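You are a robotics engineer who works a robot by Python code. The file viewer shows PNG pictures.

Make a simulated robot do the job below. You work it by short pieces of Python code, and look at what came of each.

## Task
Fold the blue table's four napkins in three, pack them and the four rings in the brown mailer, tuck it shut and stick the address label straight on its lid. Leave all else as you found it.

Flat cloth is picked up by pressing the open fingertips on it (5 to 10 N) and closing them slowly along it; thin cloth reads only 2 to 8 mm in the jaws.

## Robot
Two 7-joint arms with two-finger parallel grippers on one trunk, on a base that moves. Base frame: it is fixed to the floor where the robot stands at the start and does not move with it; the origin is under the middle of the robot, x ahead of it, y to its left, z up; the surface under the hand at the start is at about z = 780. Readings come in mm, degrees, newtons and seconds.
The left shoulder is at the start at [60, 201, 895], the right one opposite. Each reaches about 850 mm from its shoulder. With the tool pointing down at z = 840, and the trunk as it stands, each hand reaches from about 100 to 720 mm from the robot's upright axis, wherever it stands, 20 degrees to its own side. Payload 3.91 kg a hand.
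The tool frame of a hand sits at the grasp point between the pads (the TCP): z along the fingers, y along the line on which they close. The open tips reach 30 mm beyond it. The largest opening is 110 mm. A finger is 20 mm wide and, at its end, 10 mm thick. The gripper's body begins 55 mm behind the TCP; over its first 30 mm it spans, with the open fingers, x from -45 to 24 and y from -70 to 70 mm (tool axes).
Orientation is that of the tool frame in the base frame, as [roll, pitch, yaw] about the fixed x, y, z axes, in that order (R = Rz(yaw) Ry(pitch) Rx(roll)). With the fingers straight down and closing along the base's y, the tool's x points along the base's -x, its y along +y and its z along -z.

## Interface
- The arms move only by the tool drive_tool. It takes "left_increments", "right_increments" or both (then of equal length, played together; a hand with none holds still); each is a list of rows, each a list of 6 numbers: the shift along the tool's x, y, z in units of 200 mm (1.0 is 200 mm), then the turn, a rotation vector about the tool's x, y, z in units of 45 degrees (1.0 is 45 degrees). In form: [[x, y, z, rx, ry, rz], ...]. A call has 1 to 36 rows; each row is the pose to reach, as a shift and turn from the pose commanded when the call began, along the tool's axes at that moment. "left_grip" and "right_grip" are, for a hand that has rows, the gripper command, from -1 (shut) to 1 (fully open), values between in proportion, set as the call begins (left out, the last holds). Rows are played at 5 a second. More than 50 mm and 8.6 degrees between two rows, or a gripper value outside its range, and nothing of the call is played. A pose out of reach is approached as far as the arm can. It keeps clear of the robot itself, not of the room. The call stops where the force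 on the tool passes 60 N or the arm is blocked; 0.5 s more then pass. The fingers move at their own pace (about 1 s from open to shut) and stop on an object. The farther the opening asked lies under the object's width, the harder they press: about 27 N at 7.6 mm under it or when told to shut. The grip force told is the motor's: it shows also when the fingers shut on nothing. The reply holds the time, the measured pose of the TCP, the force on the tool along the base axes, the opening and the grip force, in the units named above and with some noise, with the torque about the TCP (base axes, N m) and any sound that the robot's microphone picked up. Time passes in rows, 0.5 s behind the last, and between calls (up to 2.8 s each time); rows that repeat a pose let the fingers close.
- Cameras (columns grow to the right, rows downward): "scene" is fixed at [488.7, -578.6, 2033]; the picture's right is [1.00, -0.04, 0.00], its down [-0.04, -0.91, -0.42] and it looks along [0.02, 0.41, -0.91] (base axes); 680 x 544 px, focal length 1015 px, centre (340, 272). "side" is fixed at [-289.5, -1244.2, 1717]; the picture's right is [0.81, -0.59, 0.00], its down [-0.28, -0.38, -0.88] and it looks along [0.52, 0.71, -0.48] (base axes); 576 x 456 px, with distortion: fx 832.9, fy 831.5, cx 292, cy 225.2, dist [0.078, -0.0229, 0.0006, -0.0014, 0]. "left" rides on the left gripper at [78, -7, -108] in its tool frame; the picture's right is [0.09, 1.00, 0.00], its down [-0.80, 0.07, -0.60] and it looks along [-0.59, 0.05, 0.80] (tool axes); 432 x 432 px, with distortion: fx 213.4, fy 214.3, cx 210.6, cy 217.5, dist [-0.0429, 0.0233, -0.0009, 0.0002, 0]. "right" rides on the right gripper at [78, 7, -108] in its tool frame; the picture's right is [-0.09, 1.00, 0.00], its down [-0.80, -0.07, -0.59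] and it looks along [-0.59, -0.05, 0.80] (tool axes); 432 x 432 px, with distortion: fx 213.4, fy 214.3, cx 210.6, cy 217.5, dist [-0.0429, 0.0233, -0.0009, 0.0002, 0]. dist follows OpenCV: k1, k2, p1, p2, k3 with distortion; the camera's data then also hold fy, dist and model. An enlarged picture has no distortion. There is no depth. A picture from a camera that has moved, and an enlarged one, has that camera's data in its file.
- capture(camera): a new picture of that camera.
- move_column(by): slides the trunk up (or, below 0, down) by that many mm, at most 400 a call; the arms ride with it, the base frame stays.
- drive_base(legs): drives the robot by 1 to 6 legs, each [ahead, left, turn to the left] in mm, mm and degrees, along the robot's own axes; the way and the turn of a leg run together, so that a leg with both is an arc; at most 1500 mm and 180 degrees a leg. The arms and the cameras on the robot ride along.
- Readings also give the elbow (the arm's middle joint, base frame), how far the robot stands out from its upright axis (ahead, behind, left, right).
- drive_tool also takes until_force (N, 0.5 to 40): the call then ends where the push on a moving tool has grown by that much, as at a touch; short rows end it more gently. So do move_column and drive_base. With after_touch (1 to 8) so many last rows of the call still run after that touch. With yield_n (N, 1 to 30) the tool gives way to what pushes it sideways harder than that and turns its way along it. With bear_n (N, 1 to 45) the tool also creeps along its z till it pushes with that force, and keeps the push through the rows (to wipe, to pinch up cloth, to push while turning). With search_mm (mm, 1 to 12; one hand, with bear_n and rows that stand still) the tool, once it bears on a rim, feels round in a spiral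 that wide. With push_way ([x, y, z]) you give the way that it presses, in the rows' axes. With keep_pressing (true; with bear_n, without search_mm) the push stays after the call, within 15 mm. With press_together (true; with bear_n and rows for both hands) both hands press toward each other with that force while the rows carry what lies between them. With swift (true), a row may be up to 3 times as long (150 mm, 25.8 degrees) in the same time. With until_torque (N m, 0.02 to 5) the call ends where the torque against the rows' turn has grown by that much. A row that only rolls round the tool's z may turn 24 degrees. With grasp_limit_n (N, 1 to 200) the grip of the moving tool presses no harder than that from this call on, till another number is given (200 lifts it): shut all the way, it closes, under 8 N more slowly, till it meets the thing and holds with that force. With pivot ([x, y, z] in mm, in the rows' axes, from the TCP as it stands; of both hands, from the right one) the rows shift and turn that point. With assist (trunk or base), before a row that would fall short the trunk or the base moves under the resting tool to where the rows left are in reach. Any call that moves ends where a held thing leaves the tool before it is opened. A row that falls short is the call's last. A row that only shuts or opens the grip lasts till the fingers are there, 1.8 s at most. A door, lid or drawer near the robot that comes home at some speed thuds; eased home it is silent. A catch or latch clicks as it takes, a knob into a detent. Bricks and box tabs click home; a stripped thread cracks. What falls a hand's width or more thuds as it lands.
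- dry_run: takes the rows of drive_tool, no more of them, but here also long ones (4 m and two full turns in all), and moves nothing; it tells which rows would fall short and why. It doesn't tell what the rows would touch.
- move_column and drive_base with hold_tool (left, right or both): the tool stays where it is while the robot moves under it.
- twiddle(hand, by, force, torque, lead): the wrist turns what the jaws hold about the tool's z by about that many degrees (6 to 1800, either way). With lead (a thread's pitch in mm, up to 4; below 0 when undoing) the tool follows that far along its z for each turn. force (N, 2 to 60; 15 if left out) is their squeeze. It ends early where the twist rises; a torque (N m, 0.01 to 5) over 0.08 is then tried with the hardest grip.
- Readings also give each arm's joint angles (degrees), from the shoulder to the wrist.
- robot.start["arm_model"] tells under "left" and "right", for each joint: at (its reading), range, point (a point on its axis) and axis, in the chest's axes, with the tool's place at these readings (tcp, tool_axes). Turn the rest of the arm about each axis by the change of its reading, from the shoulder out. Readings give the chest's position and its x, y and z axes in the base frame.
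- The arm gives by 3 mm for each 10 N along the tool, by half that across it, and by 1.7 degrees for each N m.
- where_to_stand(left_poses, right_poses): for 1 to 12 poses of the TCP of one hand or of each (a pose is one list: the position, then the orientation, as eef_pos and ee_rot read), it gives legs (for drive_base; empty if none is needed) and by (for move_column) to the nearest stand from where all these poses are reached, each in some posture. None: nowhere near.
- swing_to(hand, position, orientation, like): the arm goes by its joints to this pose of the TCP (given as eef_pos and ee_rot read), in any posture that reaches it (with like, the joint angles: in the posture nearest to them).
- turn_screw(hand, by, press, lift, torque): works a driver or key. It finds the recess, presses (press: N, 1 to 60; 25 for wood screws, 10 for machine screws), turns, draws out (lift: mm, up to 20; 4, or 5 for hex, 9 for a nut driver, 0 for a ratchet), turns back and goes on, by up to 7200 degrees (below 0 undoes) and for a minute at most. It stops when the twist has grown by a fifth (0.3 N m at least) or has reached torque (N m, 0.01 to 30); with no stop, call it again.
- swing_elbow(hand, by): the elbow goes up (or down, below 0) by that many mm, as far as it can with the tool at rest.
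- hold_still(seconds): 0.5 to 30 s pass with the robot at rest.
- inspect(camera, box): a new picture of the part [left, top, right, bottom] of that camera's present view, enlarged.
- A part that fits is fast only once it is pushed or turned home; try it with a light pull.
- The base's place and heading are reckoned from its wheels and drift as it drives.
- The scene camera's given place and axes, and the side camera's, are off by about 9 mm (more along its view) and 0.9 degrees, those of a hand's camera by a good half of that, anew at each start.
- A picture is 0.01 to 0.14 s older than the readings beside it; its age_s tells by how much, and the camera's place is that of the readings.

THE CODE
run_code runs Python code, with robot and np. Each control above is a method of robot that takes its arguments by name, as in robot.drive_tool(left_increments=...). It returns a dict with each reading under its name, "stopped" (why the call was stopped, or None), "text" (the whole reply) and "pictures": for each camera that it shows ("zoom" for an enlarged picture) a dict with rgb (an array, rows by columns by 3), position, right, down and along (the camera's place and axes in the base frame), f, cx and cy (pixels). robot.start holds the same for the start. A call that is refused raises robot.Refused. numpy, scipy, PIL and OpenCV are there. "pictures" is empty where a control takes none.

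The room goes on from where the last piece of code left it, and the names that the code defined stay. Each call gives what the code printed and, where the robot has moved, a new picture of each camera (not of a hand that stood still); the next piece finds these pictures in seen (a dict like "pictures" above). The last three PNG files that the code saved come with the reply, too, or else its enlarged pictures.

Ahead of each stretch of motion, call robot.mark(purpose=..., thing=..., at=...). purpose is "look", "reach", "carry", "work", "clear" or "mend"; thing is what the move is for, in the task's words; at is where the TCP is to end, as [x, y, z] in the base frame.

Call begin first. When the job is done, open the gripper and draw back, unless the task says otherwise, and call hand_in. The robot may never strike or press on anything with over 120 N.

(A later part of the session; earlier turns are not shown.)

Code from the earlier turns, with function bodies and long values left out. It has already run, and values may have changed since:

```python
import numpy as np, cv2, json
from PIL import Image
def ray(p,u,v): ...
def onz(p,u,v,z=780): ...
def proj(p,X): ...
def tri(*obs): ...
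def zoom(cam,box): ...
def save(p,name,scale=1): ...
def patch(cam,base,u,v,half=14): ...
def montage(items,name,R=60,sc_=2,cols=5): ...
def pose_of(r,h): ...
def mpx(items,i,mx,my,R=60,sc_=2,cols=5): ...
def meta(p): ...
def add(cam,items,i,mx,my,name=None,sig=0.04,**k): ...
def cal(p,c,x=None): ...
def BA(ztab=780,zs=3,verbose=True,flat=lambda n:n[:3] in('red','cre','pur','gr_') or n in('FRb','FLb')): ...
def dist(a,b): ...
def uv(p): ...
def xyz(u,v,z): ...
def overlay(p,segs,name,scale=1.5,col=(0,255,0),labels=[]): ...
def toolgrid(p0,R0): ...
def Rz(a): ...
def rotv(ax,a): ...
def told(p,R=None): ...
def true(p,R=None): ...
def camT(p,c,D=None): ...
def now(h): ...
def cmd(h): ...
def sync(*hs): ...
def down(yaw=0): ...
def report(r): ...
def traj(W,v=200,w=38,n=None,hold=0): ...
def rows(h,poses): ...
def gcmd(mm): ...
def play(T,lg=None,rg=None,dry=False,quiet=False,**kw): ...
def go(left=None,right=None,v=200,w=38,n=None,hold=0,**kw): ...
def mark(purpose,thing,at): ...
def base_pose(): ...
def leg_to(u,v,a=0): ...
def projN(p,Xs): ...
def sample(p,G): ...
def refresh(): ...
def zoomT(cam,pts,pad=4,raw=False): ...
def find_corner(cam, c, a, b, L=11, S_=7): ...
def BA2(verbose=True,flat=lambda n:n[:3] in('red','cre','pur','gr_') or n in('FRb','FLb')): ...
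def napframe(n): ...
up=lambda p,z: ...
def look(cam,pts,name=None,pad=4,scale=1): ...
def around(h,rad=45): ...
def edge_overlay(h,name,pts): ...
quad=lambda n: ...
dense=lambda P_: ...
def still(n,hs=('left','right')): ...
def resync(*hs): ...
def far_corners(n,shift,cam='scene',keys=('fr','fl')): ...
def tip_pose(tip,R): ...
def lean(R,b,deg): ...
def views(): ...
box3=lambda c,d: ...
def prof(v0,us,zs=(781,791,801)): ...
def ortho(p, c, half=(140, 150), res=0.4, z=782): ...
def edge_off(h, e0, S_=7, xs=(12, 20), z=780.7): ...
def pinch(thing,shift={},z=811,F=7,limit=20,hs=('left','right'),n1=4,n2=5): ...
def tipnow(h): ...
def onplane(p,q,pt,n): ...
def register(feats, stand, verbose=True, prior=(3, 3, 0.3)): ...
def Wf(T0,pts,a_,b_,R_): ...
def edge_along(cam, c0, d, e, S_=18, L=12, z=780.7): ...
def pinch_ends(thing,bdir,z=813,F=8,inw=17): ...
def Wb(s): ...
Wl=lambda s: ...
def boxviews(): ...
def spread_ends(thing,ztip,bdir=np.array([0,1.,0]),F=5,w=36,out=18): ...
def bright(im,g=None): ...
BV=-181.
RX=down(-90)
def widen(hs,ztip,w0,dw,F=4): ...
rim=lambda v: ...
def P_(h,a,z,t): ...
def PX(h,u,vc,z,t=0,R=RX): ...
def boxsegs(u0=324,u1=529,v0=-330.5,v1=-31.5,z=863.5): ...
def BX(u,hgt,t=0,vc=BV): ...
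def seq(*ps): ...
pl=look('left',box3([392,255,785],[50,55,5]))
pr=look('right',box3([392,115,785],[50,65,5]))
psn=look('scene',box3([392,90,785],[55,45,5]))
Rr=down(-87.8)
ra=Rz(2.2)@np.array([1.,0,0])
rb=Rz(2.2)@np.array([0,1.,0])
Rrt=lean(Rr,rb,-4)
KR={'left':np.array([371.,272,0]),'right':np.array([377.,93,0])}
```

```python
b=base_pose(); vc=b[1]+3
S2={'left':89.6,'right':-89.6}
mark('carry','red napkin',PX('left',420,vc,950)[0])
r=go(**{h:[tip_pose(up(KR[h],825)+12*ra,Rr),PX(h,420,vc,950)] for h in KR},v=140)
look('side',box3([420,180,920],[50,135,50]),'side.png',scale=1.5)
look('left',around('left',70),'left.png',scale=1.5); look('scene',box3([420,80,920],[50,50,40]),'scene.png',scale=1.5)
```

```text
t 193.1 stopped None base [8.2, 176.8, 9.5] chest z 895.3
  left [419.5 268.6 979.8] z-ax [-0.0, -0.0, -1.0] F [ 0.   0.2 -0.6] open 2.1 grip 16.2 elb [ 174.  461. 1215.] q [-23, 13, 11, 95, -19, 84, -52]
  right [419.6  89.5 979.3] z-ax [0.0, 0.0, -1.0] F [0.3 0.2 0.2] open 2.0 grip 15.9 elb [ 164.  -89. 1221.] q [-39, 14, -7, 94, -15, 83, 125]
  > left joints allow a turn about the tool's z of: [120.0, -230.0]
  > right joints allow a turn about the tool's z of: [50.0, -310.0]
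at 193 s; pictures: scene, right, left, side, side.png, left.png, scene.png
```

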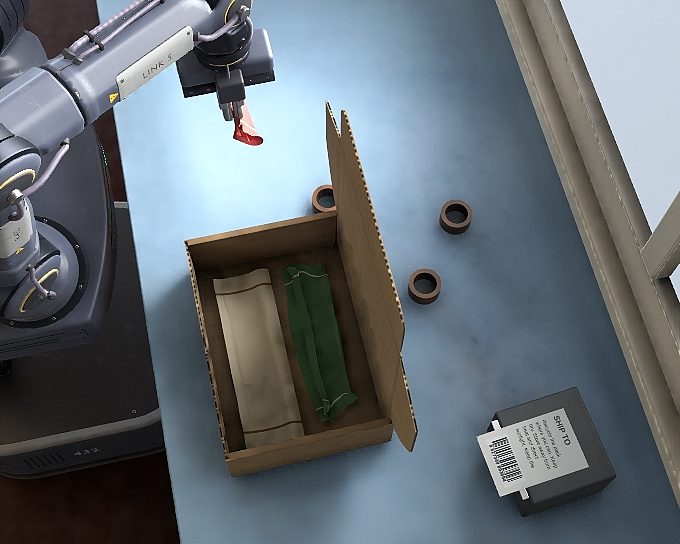

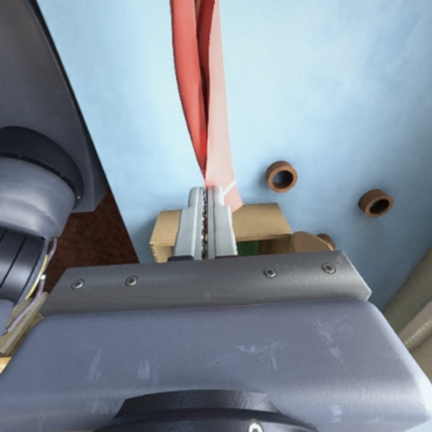

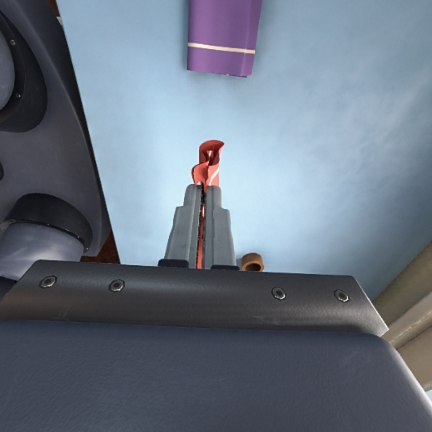

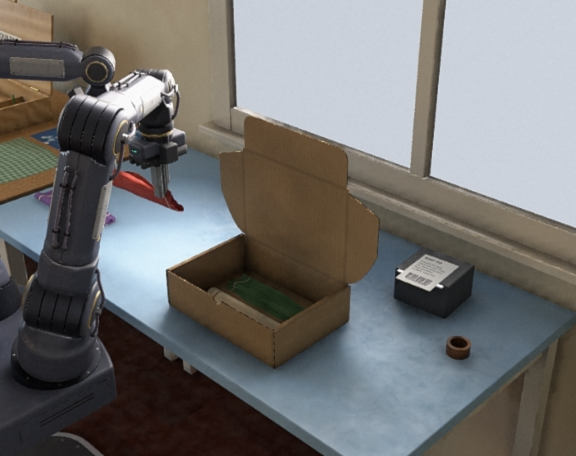

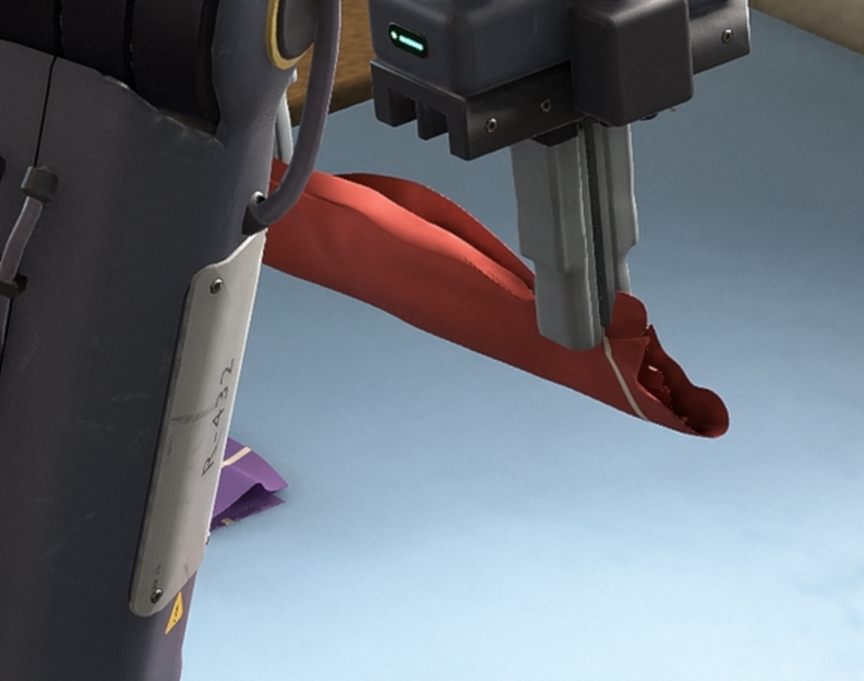

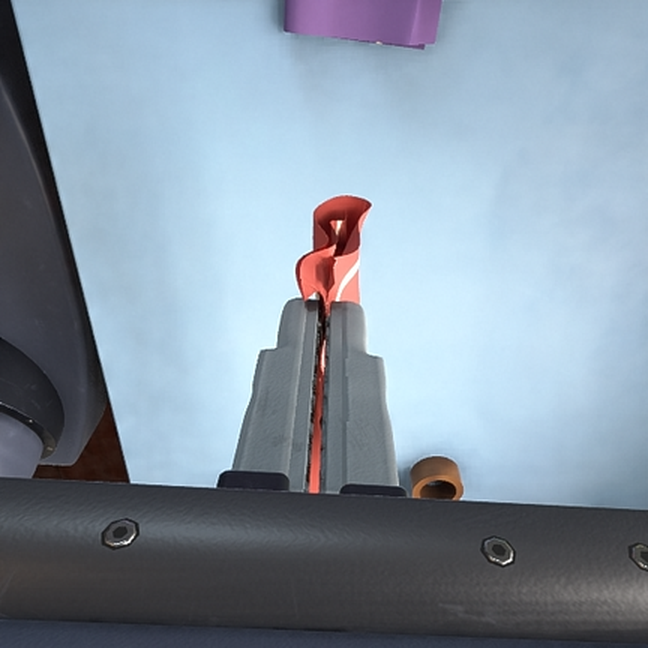

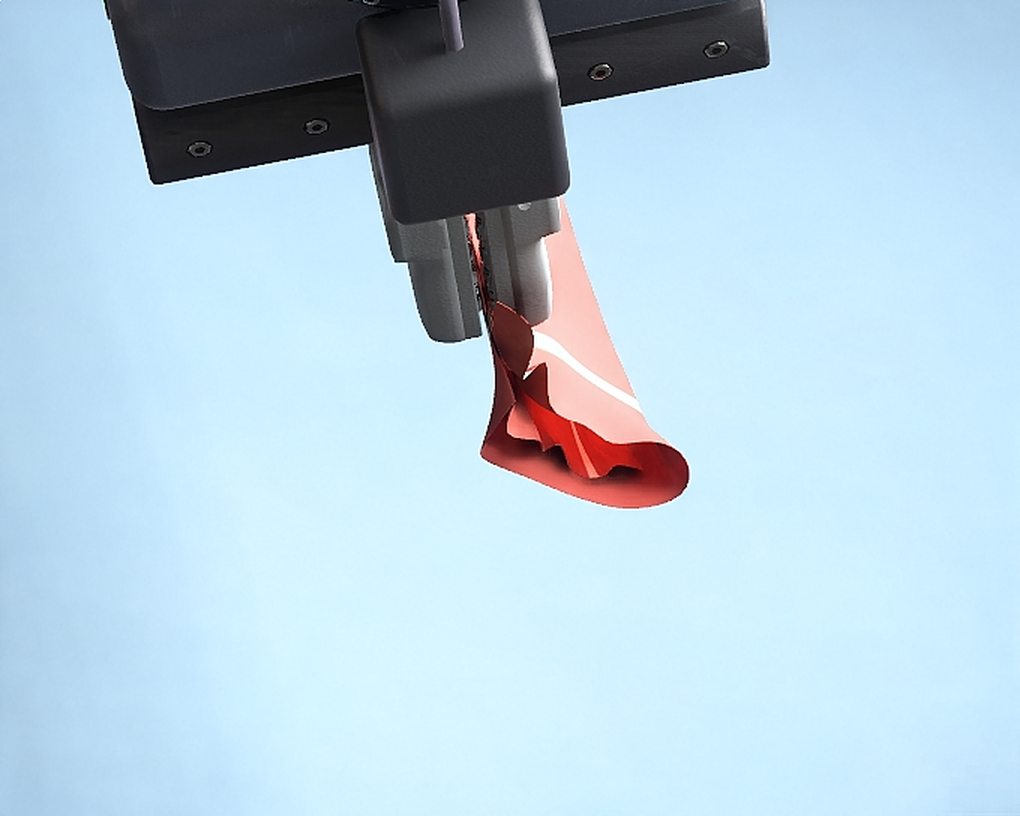

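```python
mark('carry','red napkin',[420,BV+90,980])
r=robot.drive_base(legs=[leg_to(40,BV-3,0)]); report(r); sync(); print(base_pose())
pl=look('left',box3([425,-60,863],[115,50,5])); overlay(pl,boxsegs(),'left.png')
pr=look('right',box3([425,-300,863],[115,50,5])); overlay(pr,boxsegs(),'right.png')
go(**seq(BX(445,90,-18),BX(457,17,-31)),dry=True)
```

```text
t 195.6 stopped None base [72.4, -175.4, 10.2] chest z 895.3
  left [418.8 -79.9 979.6] z-ax [-0.0, -0.0, -1.0] F [ 0.2  0.1 -0.7] open 2.1 grip 15.7 elb [ 171.  109. 1215.] q [-23, 13, 10, 95, -19, 84, -52]
  right [ 420.9 -259.4  979.5] z-ax [0.0, 0.0, -1.0] F [0.2 0.2 0. ] open 2.0 grip 16.7 elb [ 167. -441. 1221.] q [-39, 14, -7, 94, -15, 83, 125]
[  42.  -182.2    0. ]
7 rows: every row is in reach
at 196 s; pictures: scene, right, left, side, left.png, right.png
```

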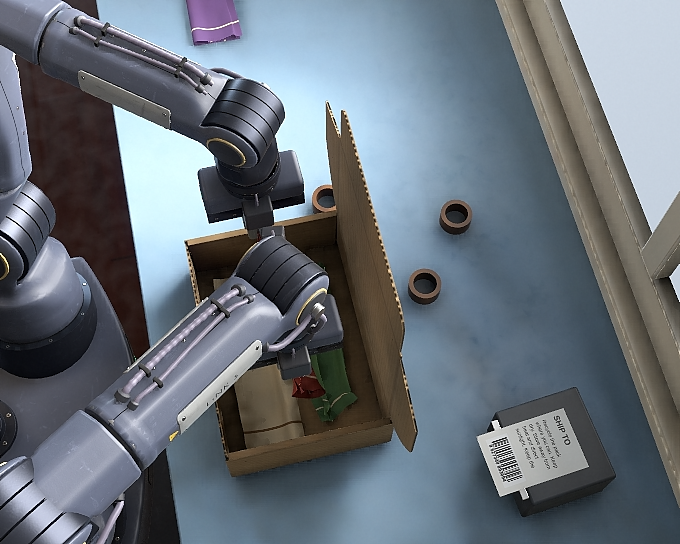

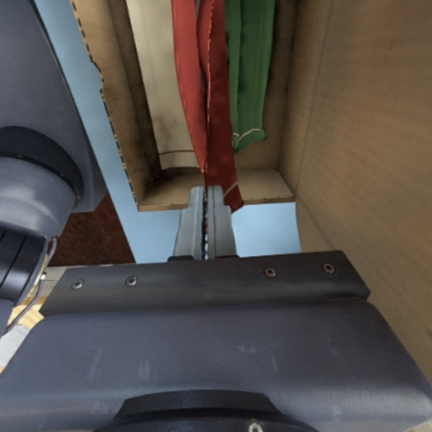

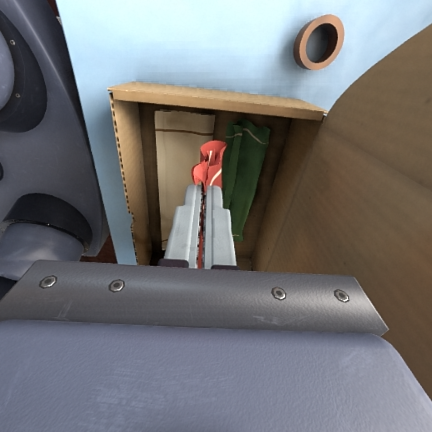

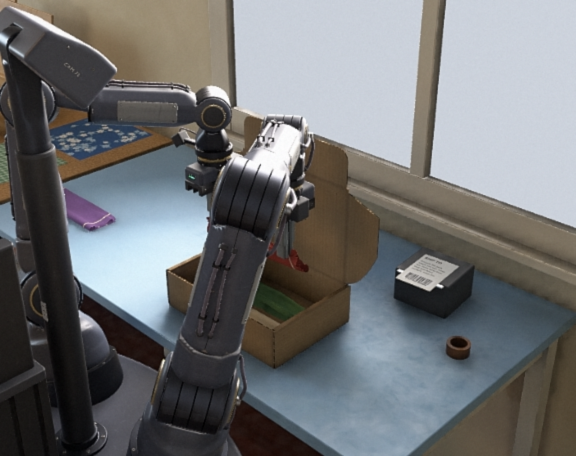

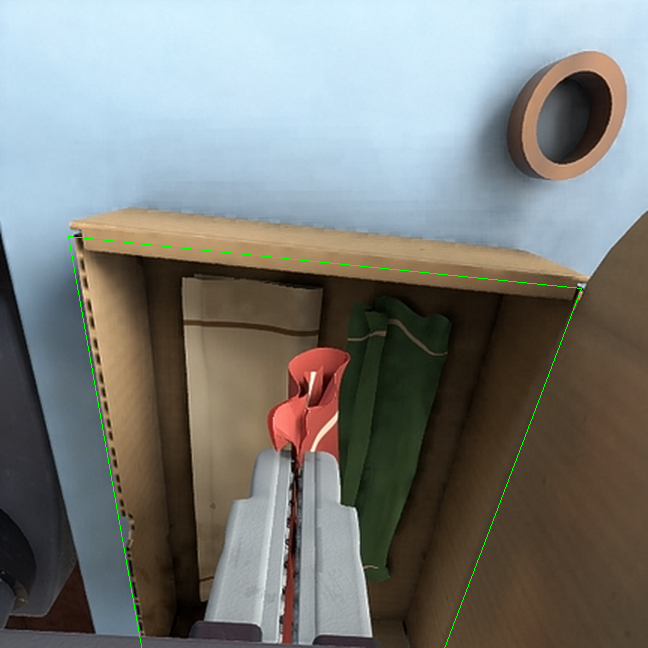

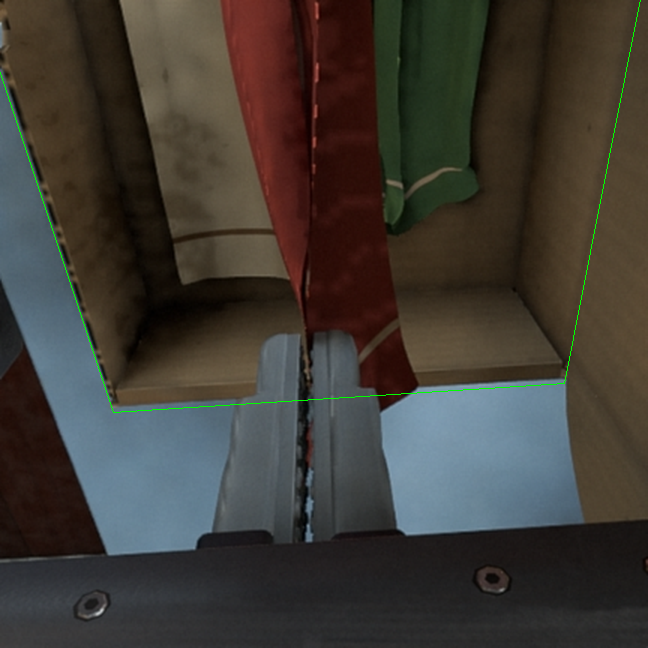

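```python
mark('carry','red napkin',BX(458,17,-31,BV+1)['left'][0])
r=go(**seq(BX(450,95,-18,BV+1),BX(467,42,-28,BV+1),BX(458,17,-31,BV+1)),v=110)
boxviews()
```

```text
t 198.9 stopped None base [72.3, -175.6, 10.2] chest z 895.3
  left [442.3 -91.3 825.8] z-ax [0.52, -0.0, -0.86] F [ 0.1  0.2 -0.4] open 2.0 grip 16.3 elb [ 191.   84. 1216.] q [-31, 18, 1, 129, -69, 34, -4]
  right [ 443.4 -271.2  826.1] z-ax [0.51, 0.0, -0.86] F [1.  0.3 0.3] open 2.0 grip 16.6 elb [ 173. -419. 1224.] q [-47, 18, -19, 129, -63, 29, 170]
  > left joints allow a turn about the tool's z of: [170.0, -280.0]
  > right joints allow a turn about the tool's z of: [100.0, -350.0]
at 199 s; pictures: scene, right, left, side, side.png, left.png, right.png
```

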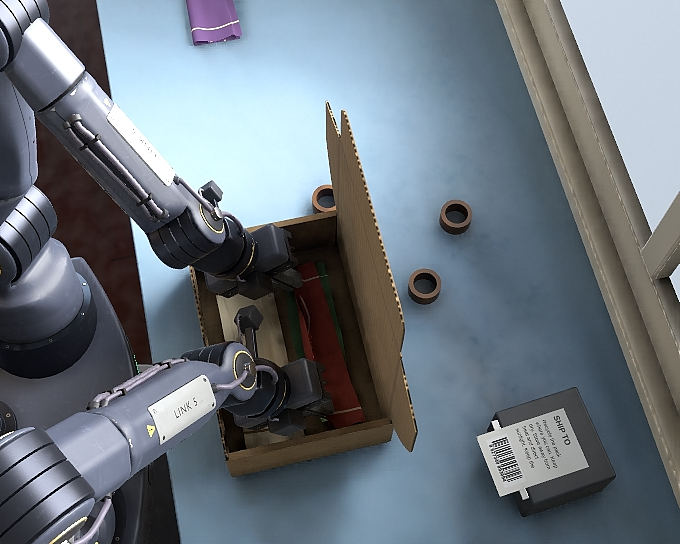

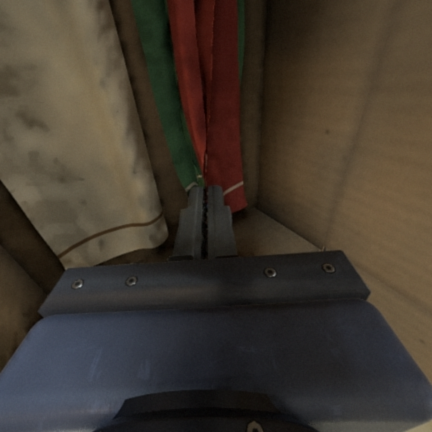

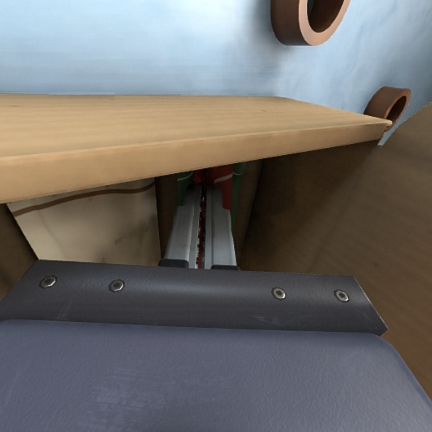

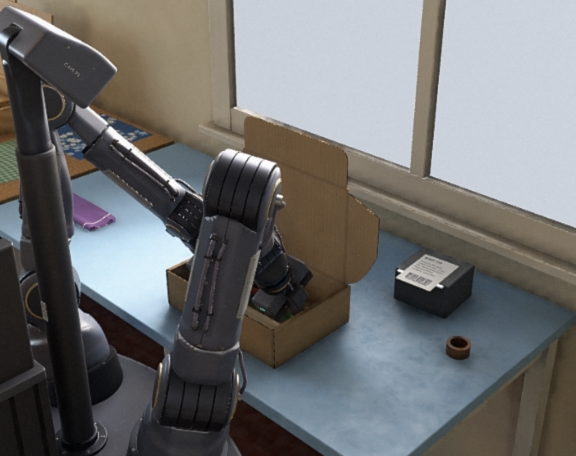

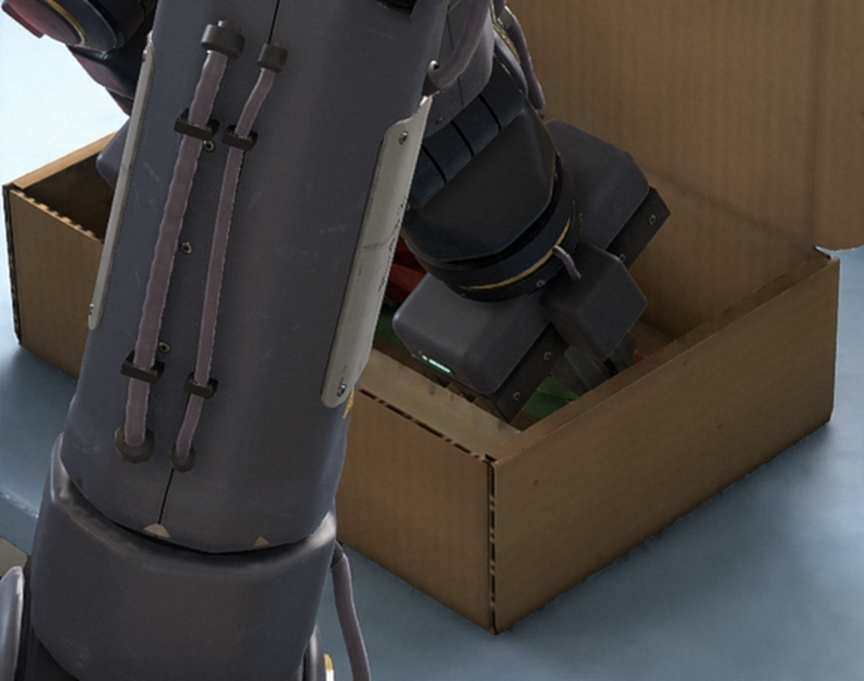

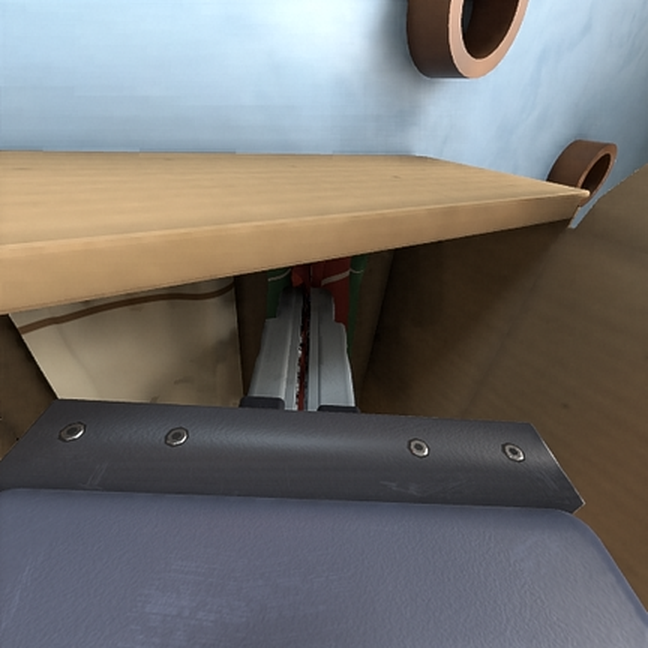

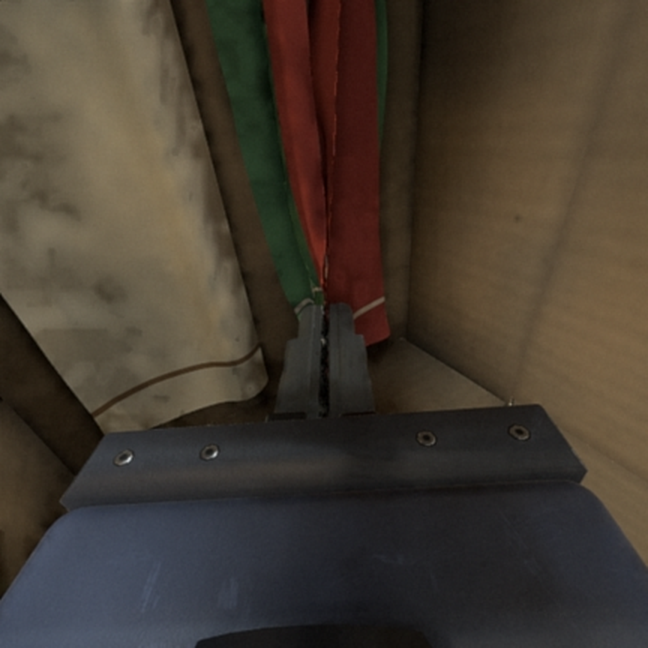

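```python
mark('clear','red napkin',BX(436,62,-8,BV+1)['left'][0])
T=traj(seq(BX(455,21,-31,BV+1),BX(440,42,-24,BV+1),BX(436,62,-8,BV+1)),v=90)
T={h:[cmd(h)]+T[h] for h in T}
r=play(T,lg=24,rg=24)
p=look('scene',box3([460,-185,800],[70,140,20])); Image.fromarray(bright(p['rgb'],1.8)).resize((1020,816),Image.LANCZOS).save('scene.png') if isinstance(bright(p['rgb'],1.8),np.ndarray) else bright(p['rgb'],1.8).save('scene.png')
look('left',box3([465,-85,800],[50,35,20]),'left.png',scale=1.5); look('right',box3([465,-255,800],[50,60,20]),'right.png',scale=1.5)
```

```text
t 201.4 stopped None base [72.3, -175.6, 10.2] chest z 895.3
  left [431.6 -91.1 875.6] z-ax [0.14, 0.0, -0.99] F [ 0.1  0.5 -0.4] open 23.9 grip 0.3 elb [ 194.  100. 1212.] q [-22, 17, 9, 111, -28, 59, -44]
  right [ 431.9 -270.7  875.6] z-ax [0.14, 0.0, -0.99] F [ 0.5  0.2 -0.2] open 23.9 grip 0.0 elb [ 179. -438. 1220.] q [-36, 16, -9, 111, -23, 57, 129]
  > left joints allow a turn about the tool's z of: [160.0, -300.0]
  > right joints allow a turn about the tool's z of: [50.0, -340.0]
at 201 s; pictures: scene, right, left, side, scene.png, left.png, right.png
```

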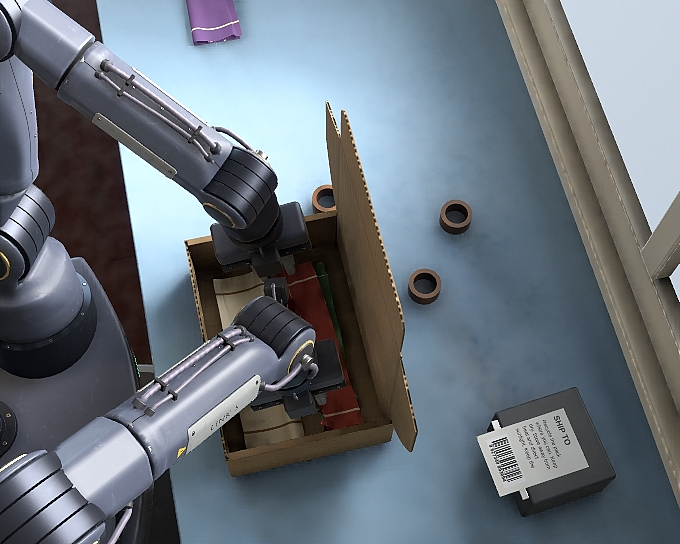

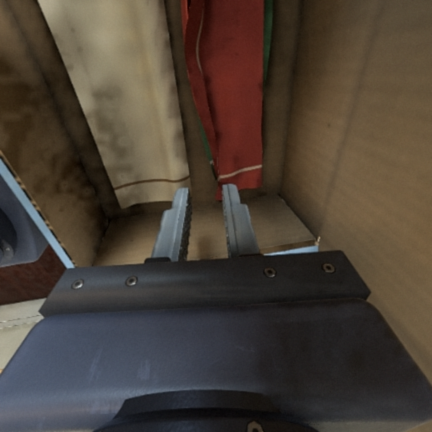

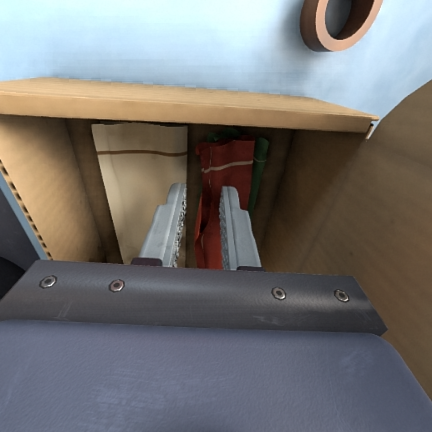

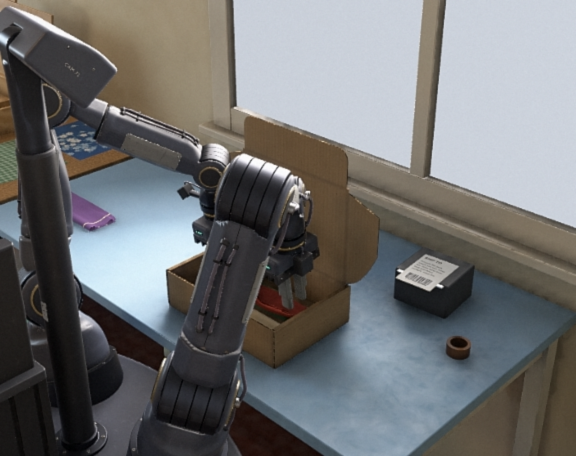

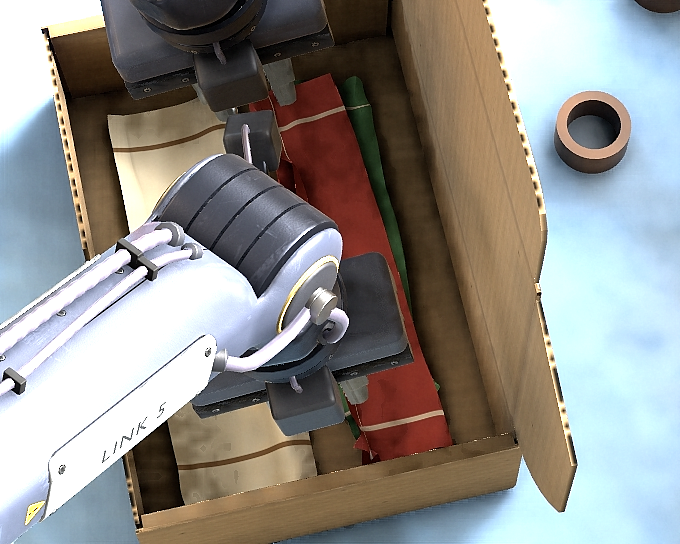

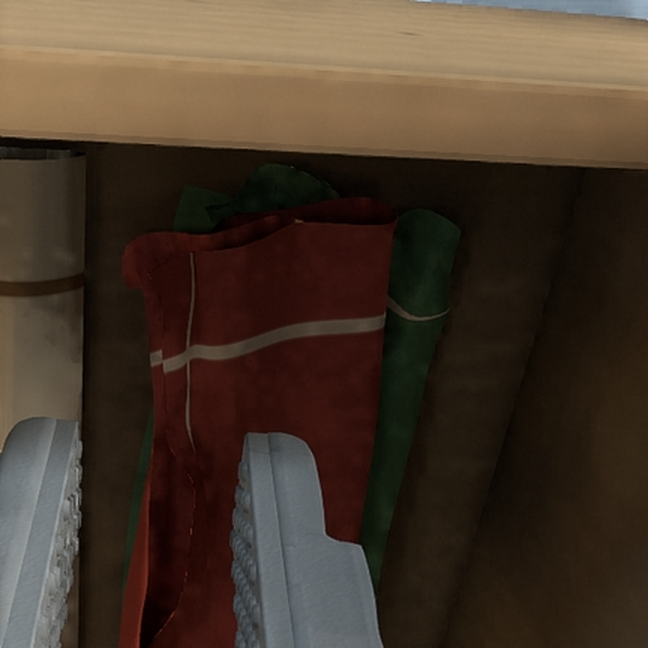

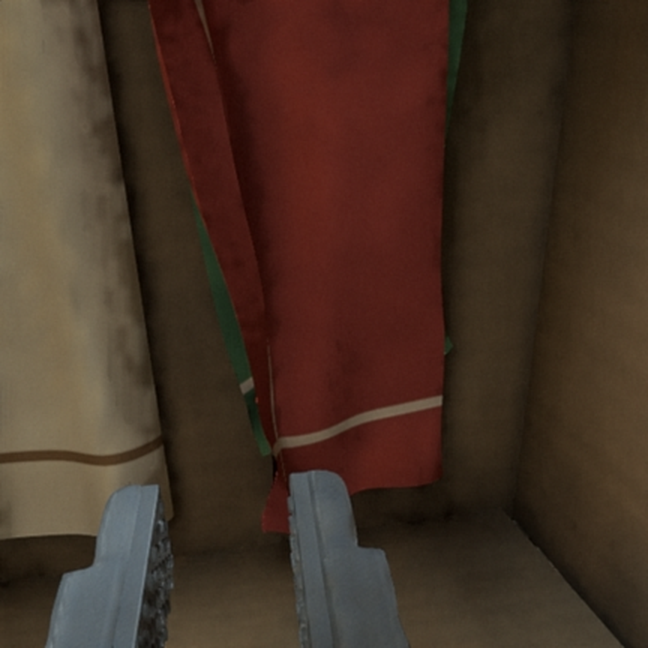

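```python
def B2(p,g):
    q=dict(p); a=p['rgb'].astype(float)/255; q['rgb']=(np.clip(a*g,0,1)**.8*255).astype(np.uint8); return q
pl=look('left',box3([465,-85,800],[50,35,20])); pr=look('right',box3([465,-255,800],[50,60,20]))
s1=look('scene',box3([470,-85,800],[45,35,15])); s2=look('scene',box3([470,-280,800],[45,35,15])); sd=look('side',box3([465,-130,805],[45,90,15]))
M=Image.new('RGB',(1360,1088))
M.paste(Image.fromarray(B2(s1,2.2)['rgb']),(0,0)); M.paste(Image.fromarray(B2(s2,2.2)['rgb']),(680,0))
M.paste(Image.fromarray(B2(pl,2.5)['rgb']),(0,544)); M.paste(Image.fromarray(B2(pr,2.5)['rgb']),(680,544)); M.save('m.png')
Image.fromarray(B2(sd,2)['rgb']).resize((1152,912),Image.LANCZOS).save('side.png')
a=ortho(B2(pl,2.5),(465,-95),(55,45),.2,800); b_=ortho(B2(pr,2.5),(465,-230),(55,90),.2,800); M=Image.new('RGB',(550,1350)); M.paste(a,(0,0)); M.paste(b_,(0,450)); M.save('o.png')
```

```text
at 201 s; pictures: m.png, side.png, o.png
```

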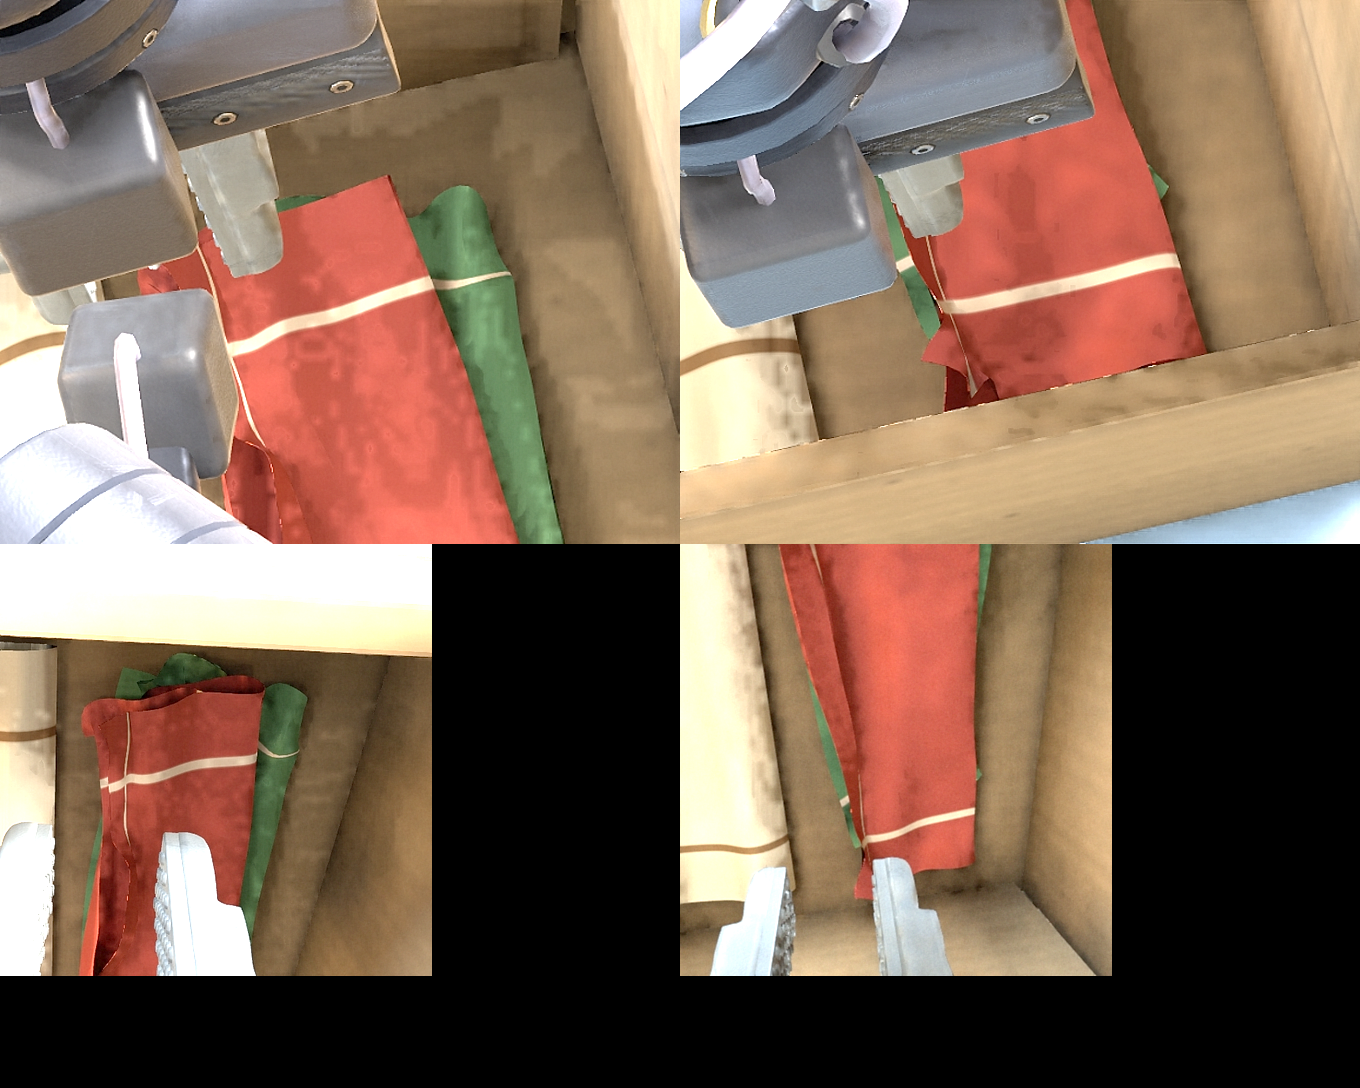

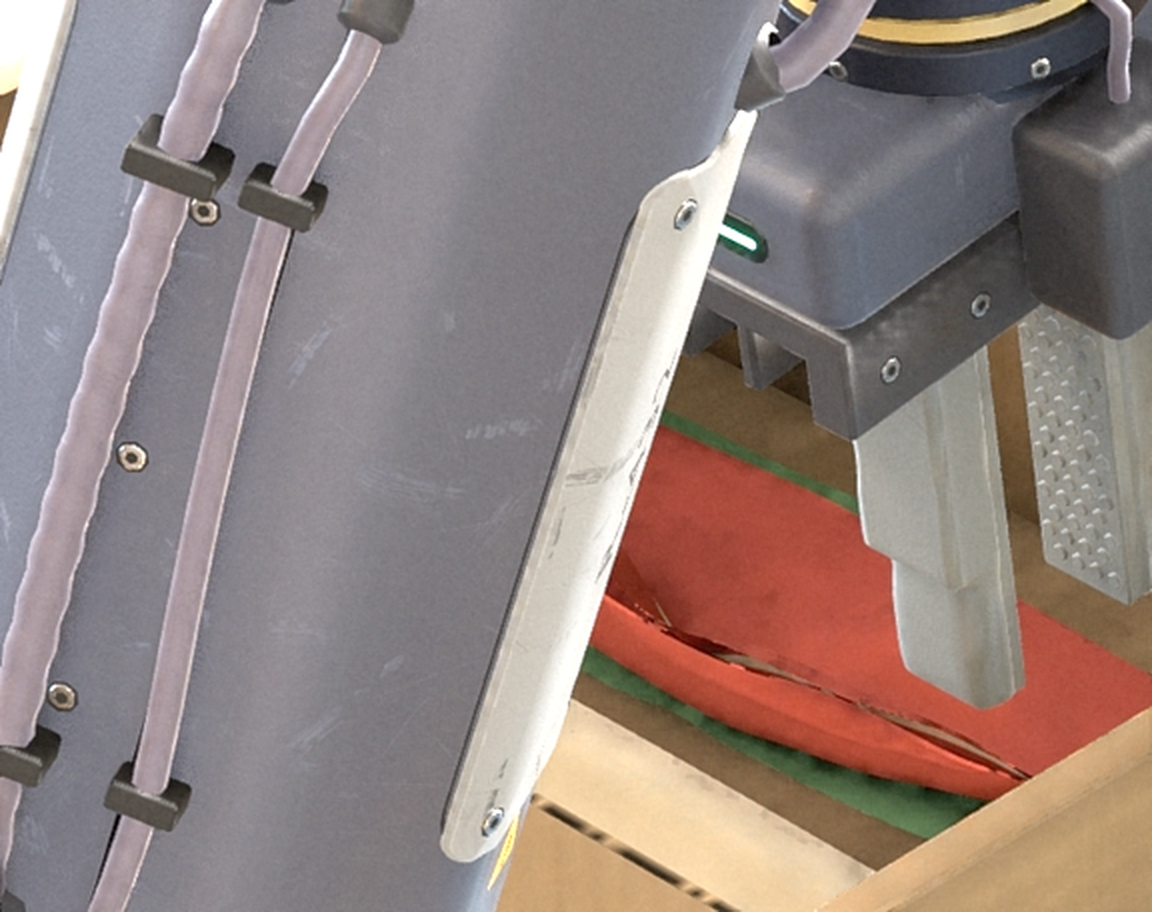

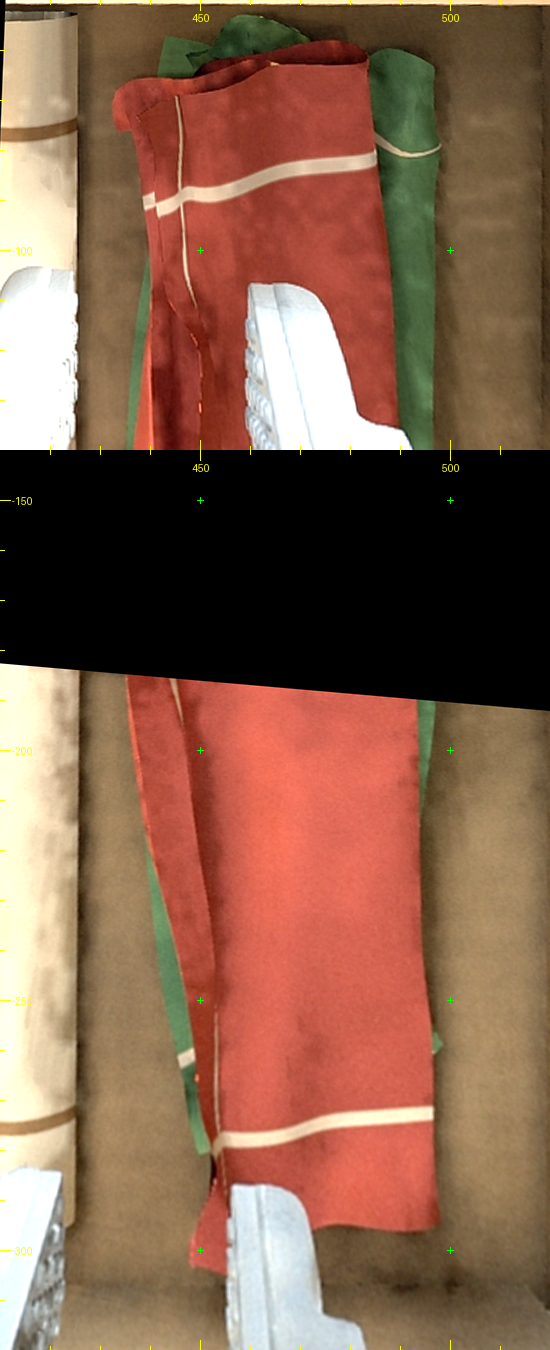

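```python
for n,a,b in (('L stripe far',(433,283),(258,214)),('L cross',(232,349),(125,238)),('L long end',(197,246),(128,169)),('L far corner',(388,176),(263,147)),('green far stripe',(510,275),(299,205))):
    print(n,tri((s1,*a),(pl,*b)))
for n,a,b in (('R stripe far',(497,258),(295,269)),('R cross',(268,306),(185,298)),('R tip',(242,358),(175,352)),('green near stripe',(218,267),(161,260))):
    print(n,tri((s2,*a),(pr,*b)))
z1=look('scene',box3([452,-283,805],[14,18,8])); z2=look('right',box3([452,-278,805],[14,22,10])); z3=look('left',box3([445,-85,808],[16,22,10]))
M=Image.new('RGB',(1544,544)); M.paste(Image.fromarray(B2(z1,2.2)['rgb']),(0,0)); M.paste(Image.fromarray(B2(z2,2.5)['rgb']),(680,0)); M.paste(Image.fromarray(B2(z3,2.5)['rgb']),(1112,0)); M.save('m.png')
```

```text
L stripe far (array([488.7, -86. , 789.9]), [1.2, 1.2])
L cross (array([447.1, -93.1, 793. ]), [0.2, 0.2])
L long end (array([445.4, -71.1, 795.1]), [0.9, 0.9])
L far corner (array([484.5, -63.9, 794.4]), [1.0, 1.0])
green far stripe (array([504.1, -84.9, 784.3]), [1.2, 1.2])
R stripe far (array([ 502.1, -280.1,  786. ]), [0.2, 0.2])
R cross (array([ 455.1, -282.1,  793.6]), [0.3, 0.3])
R tip (array([ 447.2, -295.9,  810.1]), [0.2, 0.2])
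green near stripe (array([ 448. , -269.2,  783.6]), [0.2, 0.2])
at 201 s; pictures: m.png
```

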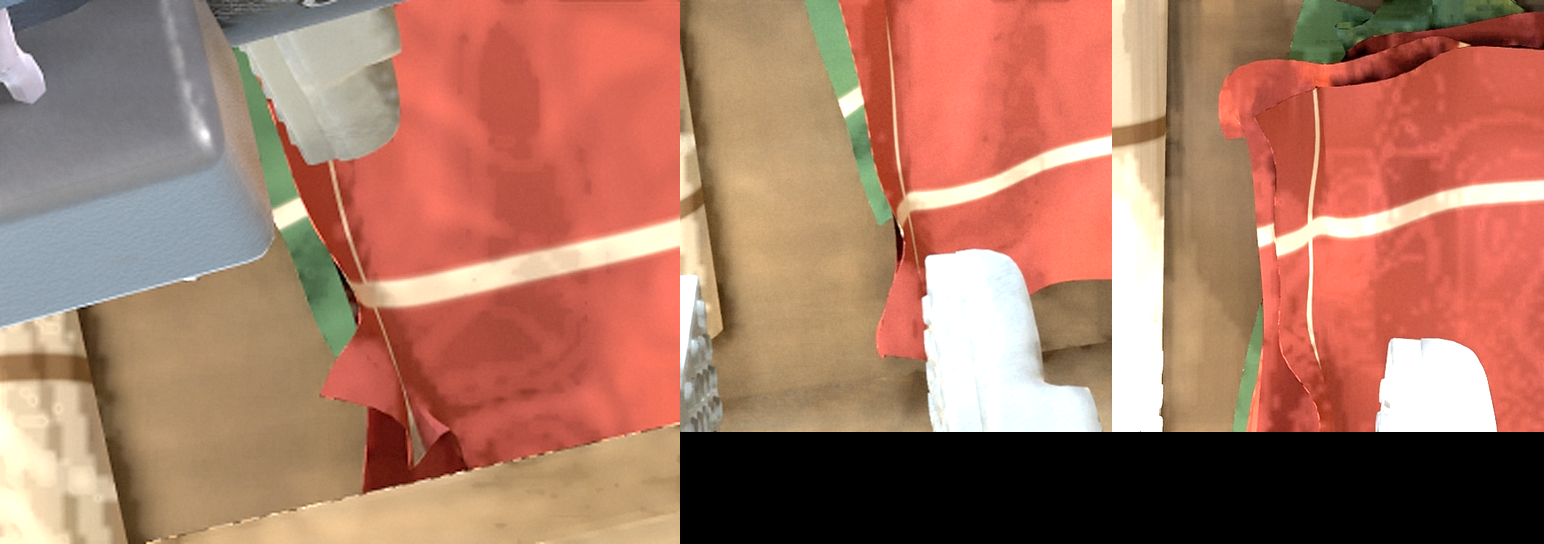

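```python
def TP(u,v,z,t=0): return tip_pose([u,v,z],lean(RX,np.array([0,1.,0]),t))
mark('work','red napkin',[461,-92,820])
r=go(left=[TP(464,-92,815,-2),TP(463,-92,800),TP(460.5,-92,789)],right=[TP(467,-275,815,-3),TP(467,-275,800,-1),TP(465.5,-275,789)],v=90,lg=35,rg=20)
pl=look('left',around('left',60)); pr=look('right',around('right',60)); s2=look('scene',box3([480,-280,830],[55,45,45]))
M=Image.new('RGB',(1544,544)); M.paste(Image.fromarray(B2(s2,2)['rgb']),(0,0)); M.paste(Image.fromarray(B2(pr,2.5)['rgb']),(680,0)); M.paste(Image.fromarray(B2(pl,2.5)['rgb']),(1112,0)); M.save('m.png')
```

```text
t 202.9 stopped None base [72.3, -175.6, 10.2] chest z 895.3
  left [460.4 -92.9 818.8] z-ax [-0.0, -0.0, -1.0] F [ 0.2  0.5 -0.6] open 35.0 grip 0.0 elb [ 258.   79. 1190.] q [-17, 29, 8, 105, -26, 58, -49]
  right [ 466.6 -276.8  819.1] z-ax [0.0, 0.0, -1.0] F [0.3 0.1 0.3] open 20.0 grip 0.1 elb [ 243. -409. 1201.] q [-29, 28, -10, 105, -17, 55, 121]
  > left joints allow a turn about the tool's z of: [150.0, -300.0]
  > right joints allow a turn about the tool's z of: [120.0, -330.0]
at 203 s; pictures: scene, right, left, side, m.png
```

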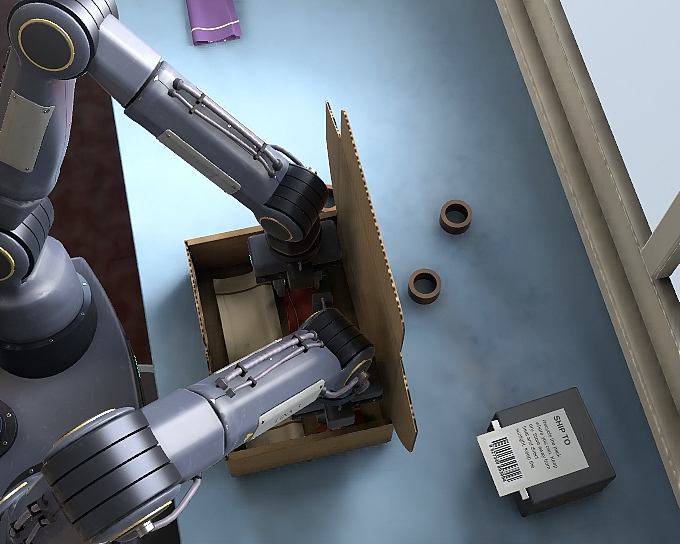

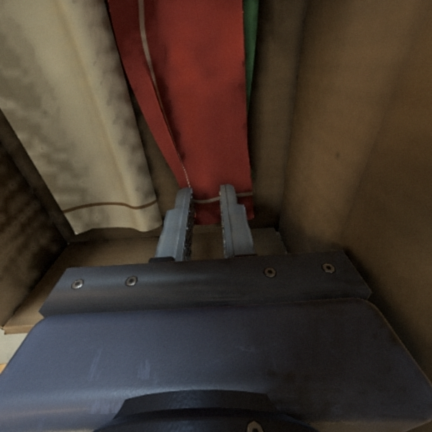

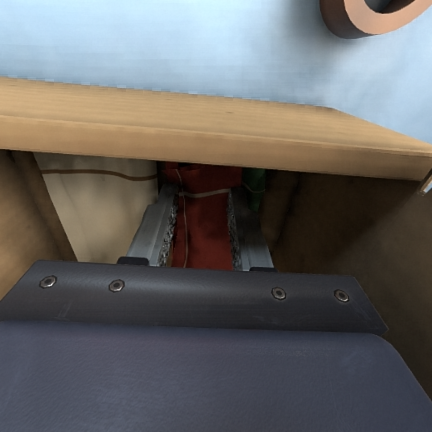

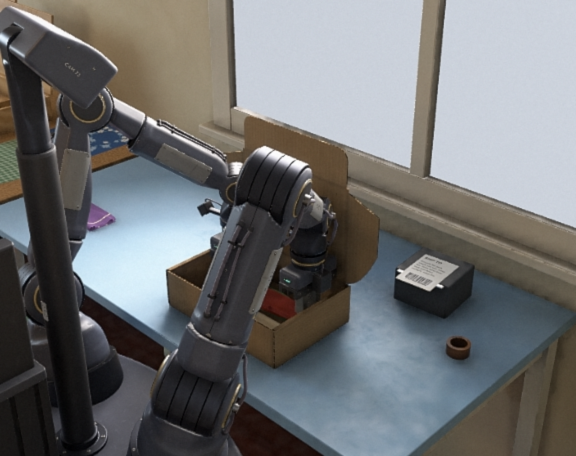

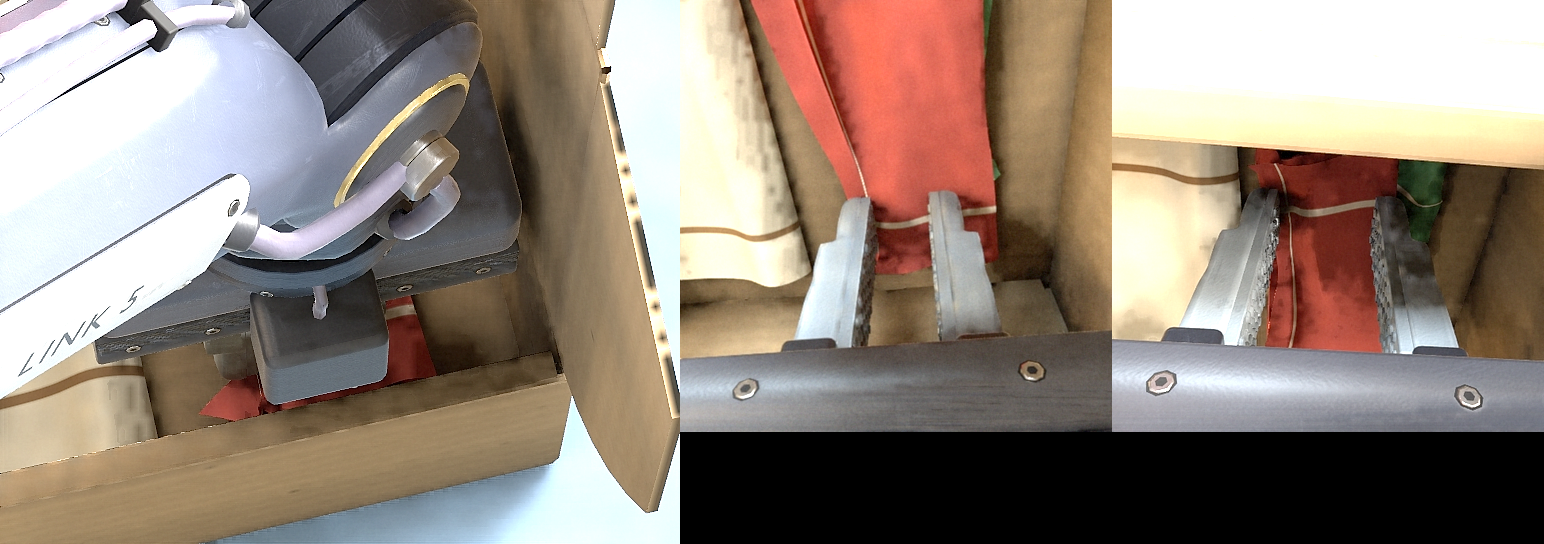

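```python
T={h:[tip_pose(up(tipnow(h),zz)+[du,0,0],cmd(h)[1]) for zz in [786.5,785,785]] for h,du in(('left',0),('right',-2.5))}
r=play(T,bear_n=5,quiet=True); resync(); print([now(h)[0] for h in T],[r[h+'_contact_force'] for h in T])
T={h:[(cmd(h)[0]+np.array([d*du,0,0]),cmd(h)[1]) for d in(.6,1,1)] for h,du in(('left',4),('right',-8))}
r=play(T,lg=55,rg=40,bear_n=5); resync()
pl=look('left',around('left',60)); pr=look('right',around('right',60)); s2=look('scene',box3([480,-280,830],[55,45,45]))
M=Image.new('RGB',(1544,544)); M.paste(Image.fromarray(B2(s2,2)['rgb']),(0,0)); M.paste(Image.fromarray(B2(pr,2.5)['rgb']),(680,0)); M.paste(Image.fromarray(B2(pl,2.5)['rgb']),(1112,0)); M.save('m.png')
```

```text
[array([460.3, -92.7, 814.9]), array([ 464.2, -276.4,  815. ])] [[-0.3, 0.5, 8.2], [0.9, -0.7, 10.6]]
t 204.7 stopped None base [72.3, -175.6, 10.2] chest z 895.3
  left [464.  -92.8 814.9] z-ax [0.01, -0.0, -1.0] F [-1.4  0.2  3.5] open 54.7 grip 0.1 elb [ 261.   79. 1189.] q [-17, 30, 8, 105, -27, 57, -49]
  right [ 456.7 -276.1  815.1] z-ax [0.01, 0.0, -1.0] F [1.7 0.3 3.7] open 40.3 grip 0.5 elb [ 239. -409. 1203.] q [-29, 28, -10, 107, -18, 54, 122]
  > left joints allow a turn about the tool's z of: [150.0, -300.0]
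  > right joints allow a turn about the tool's z of: [120.0, -330.0]
at 205 s; pictures: scene, right, left, side, m.png
```

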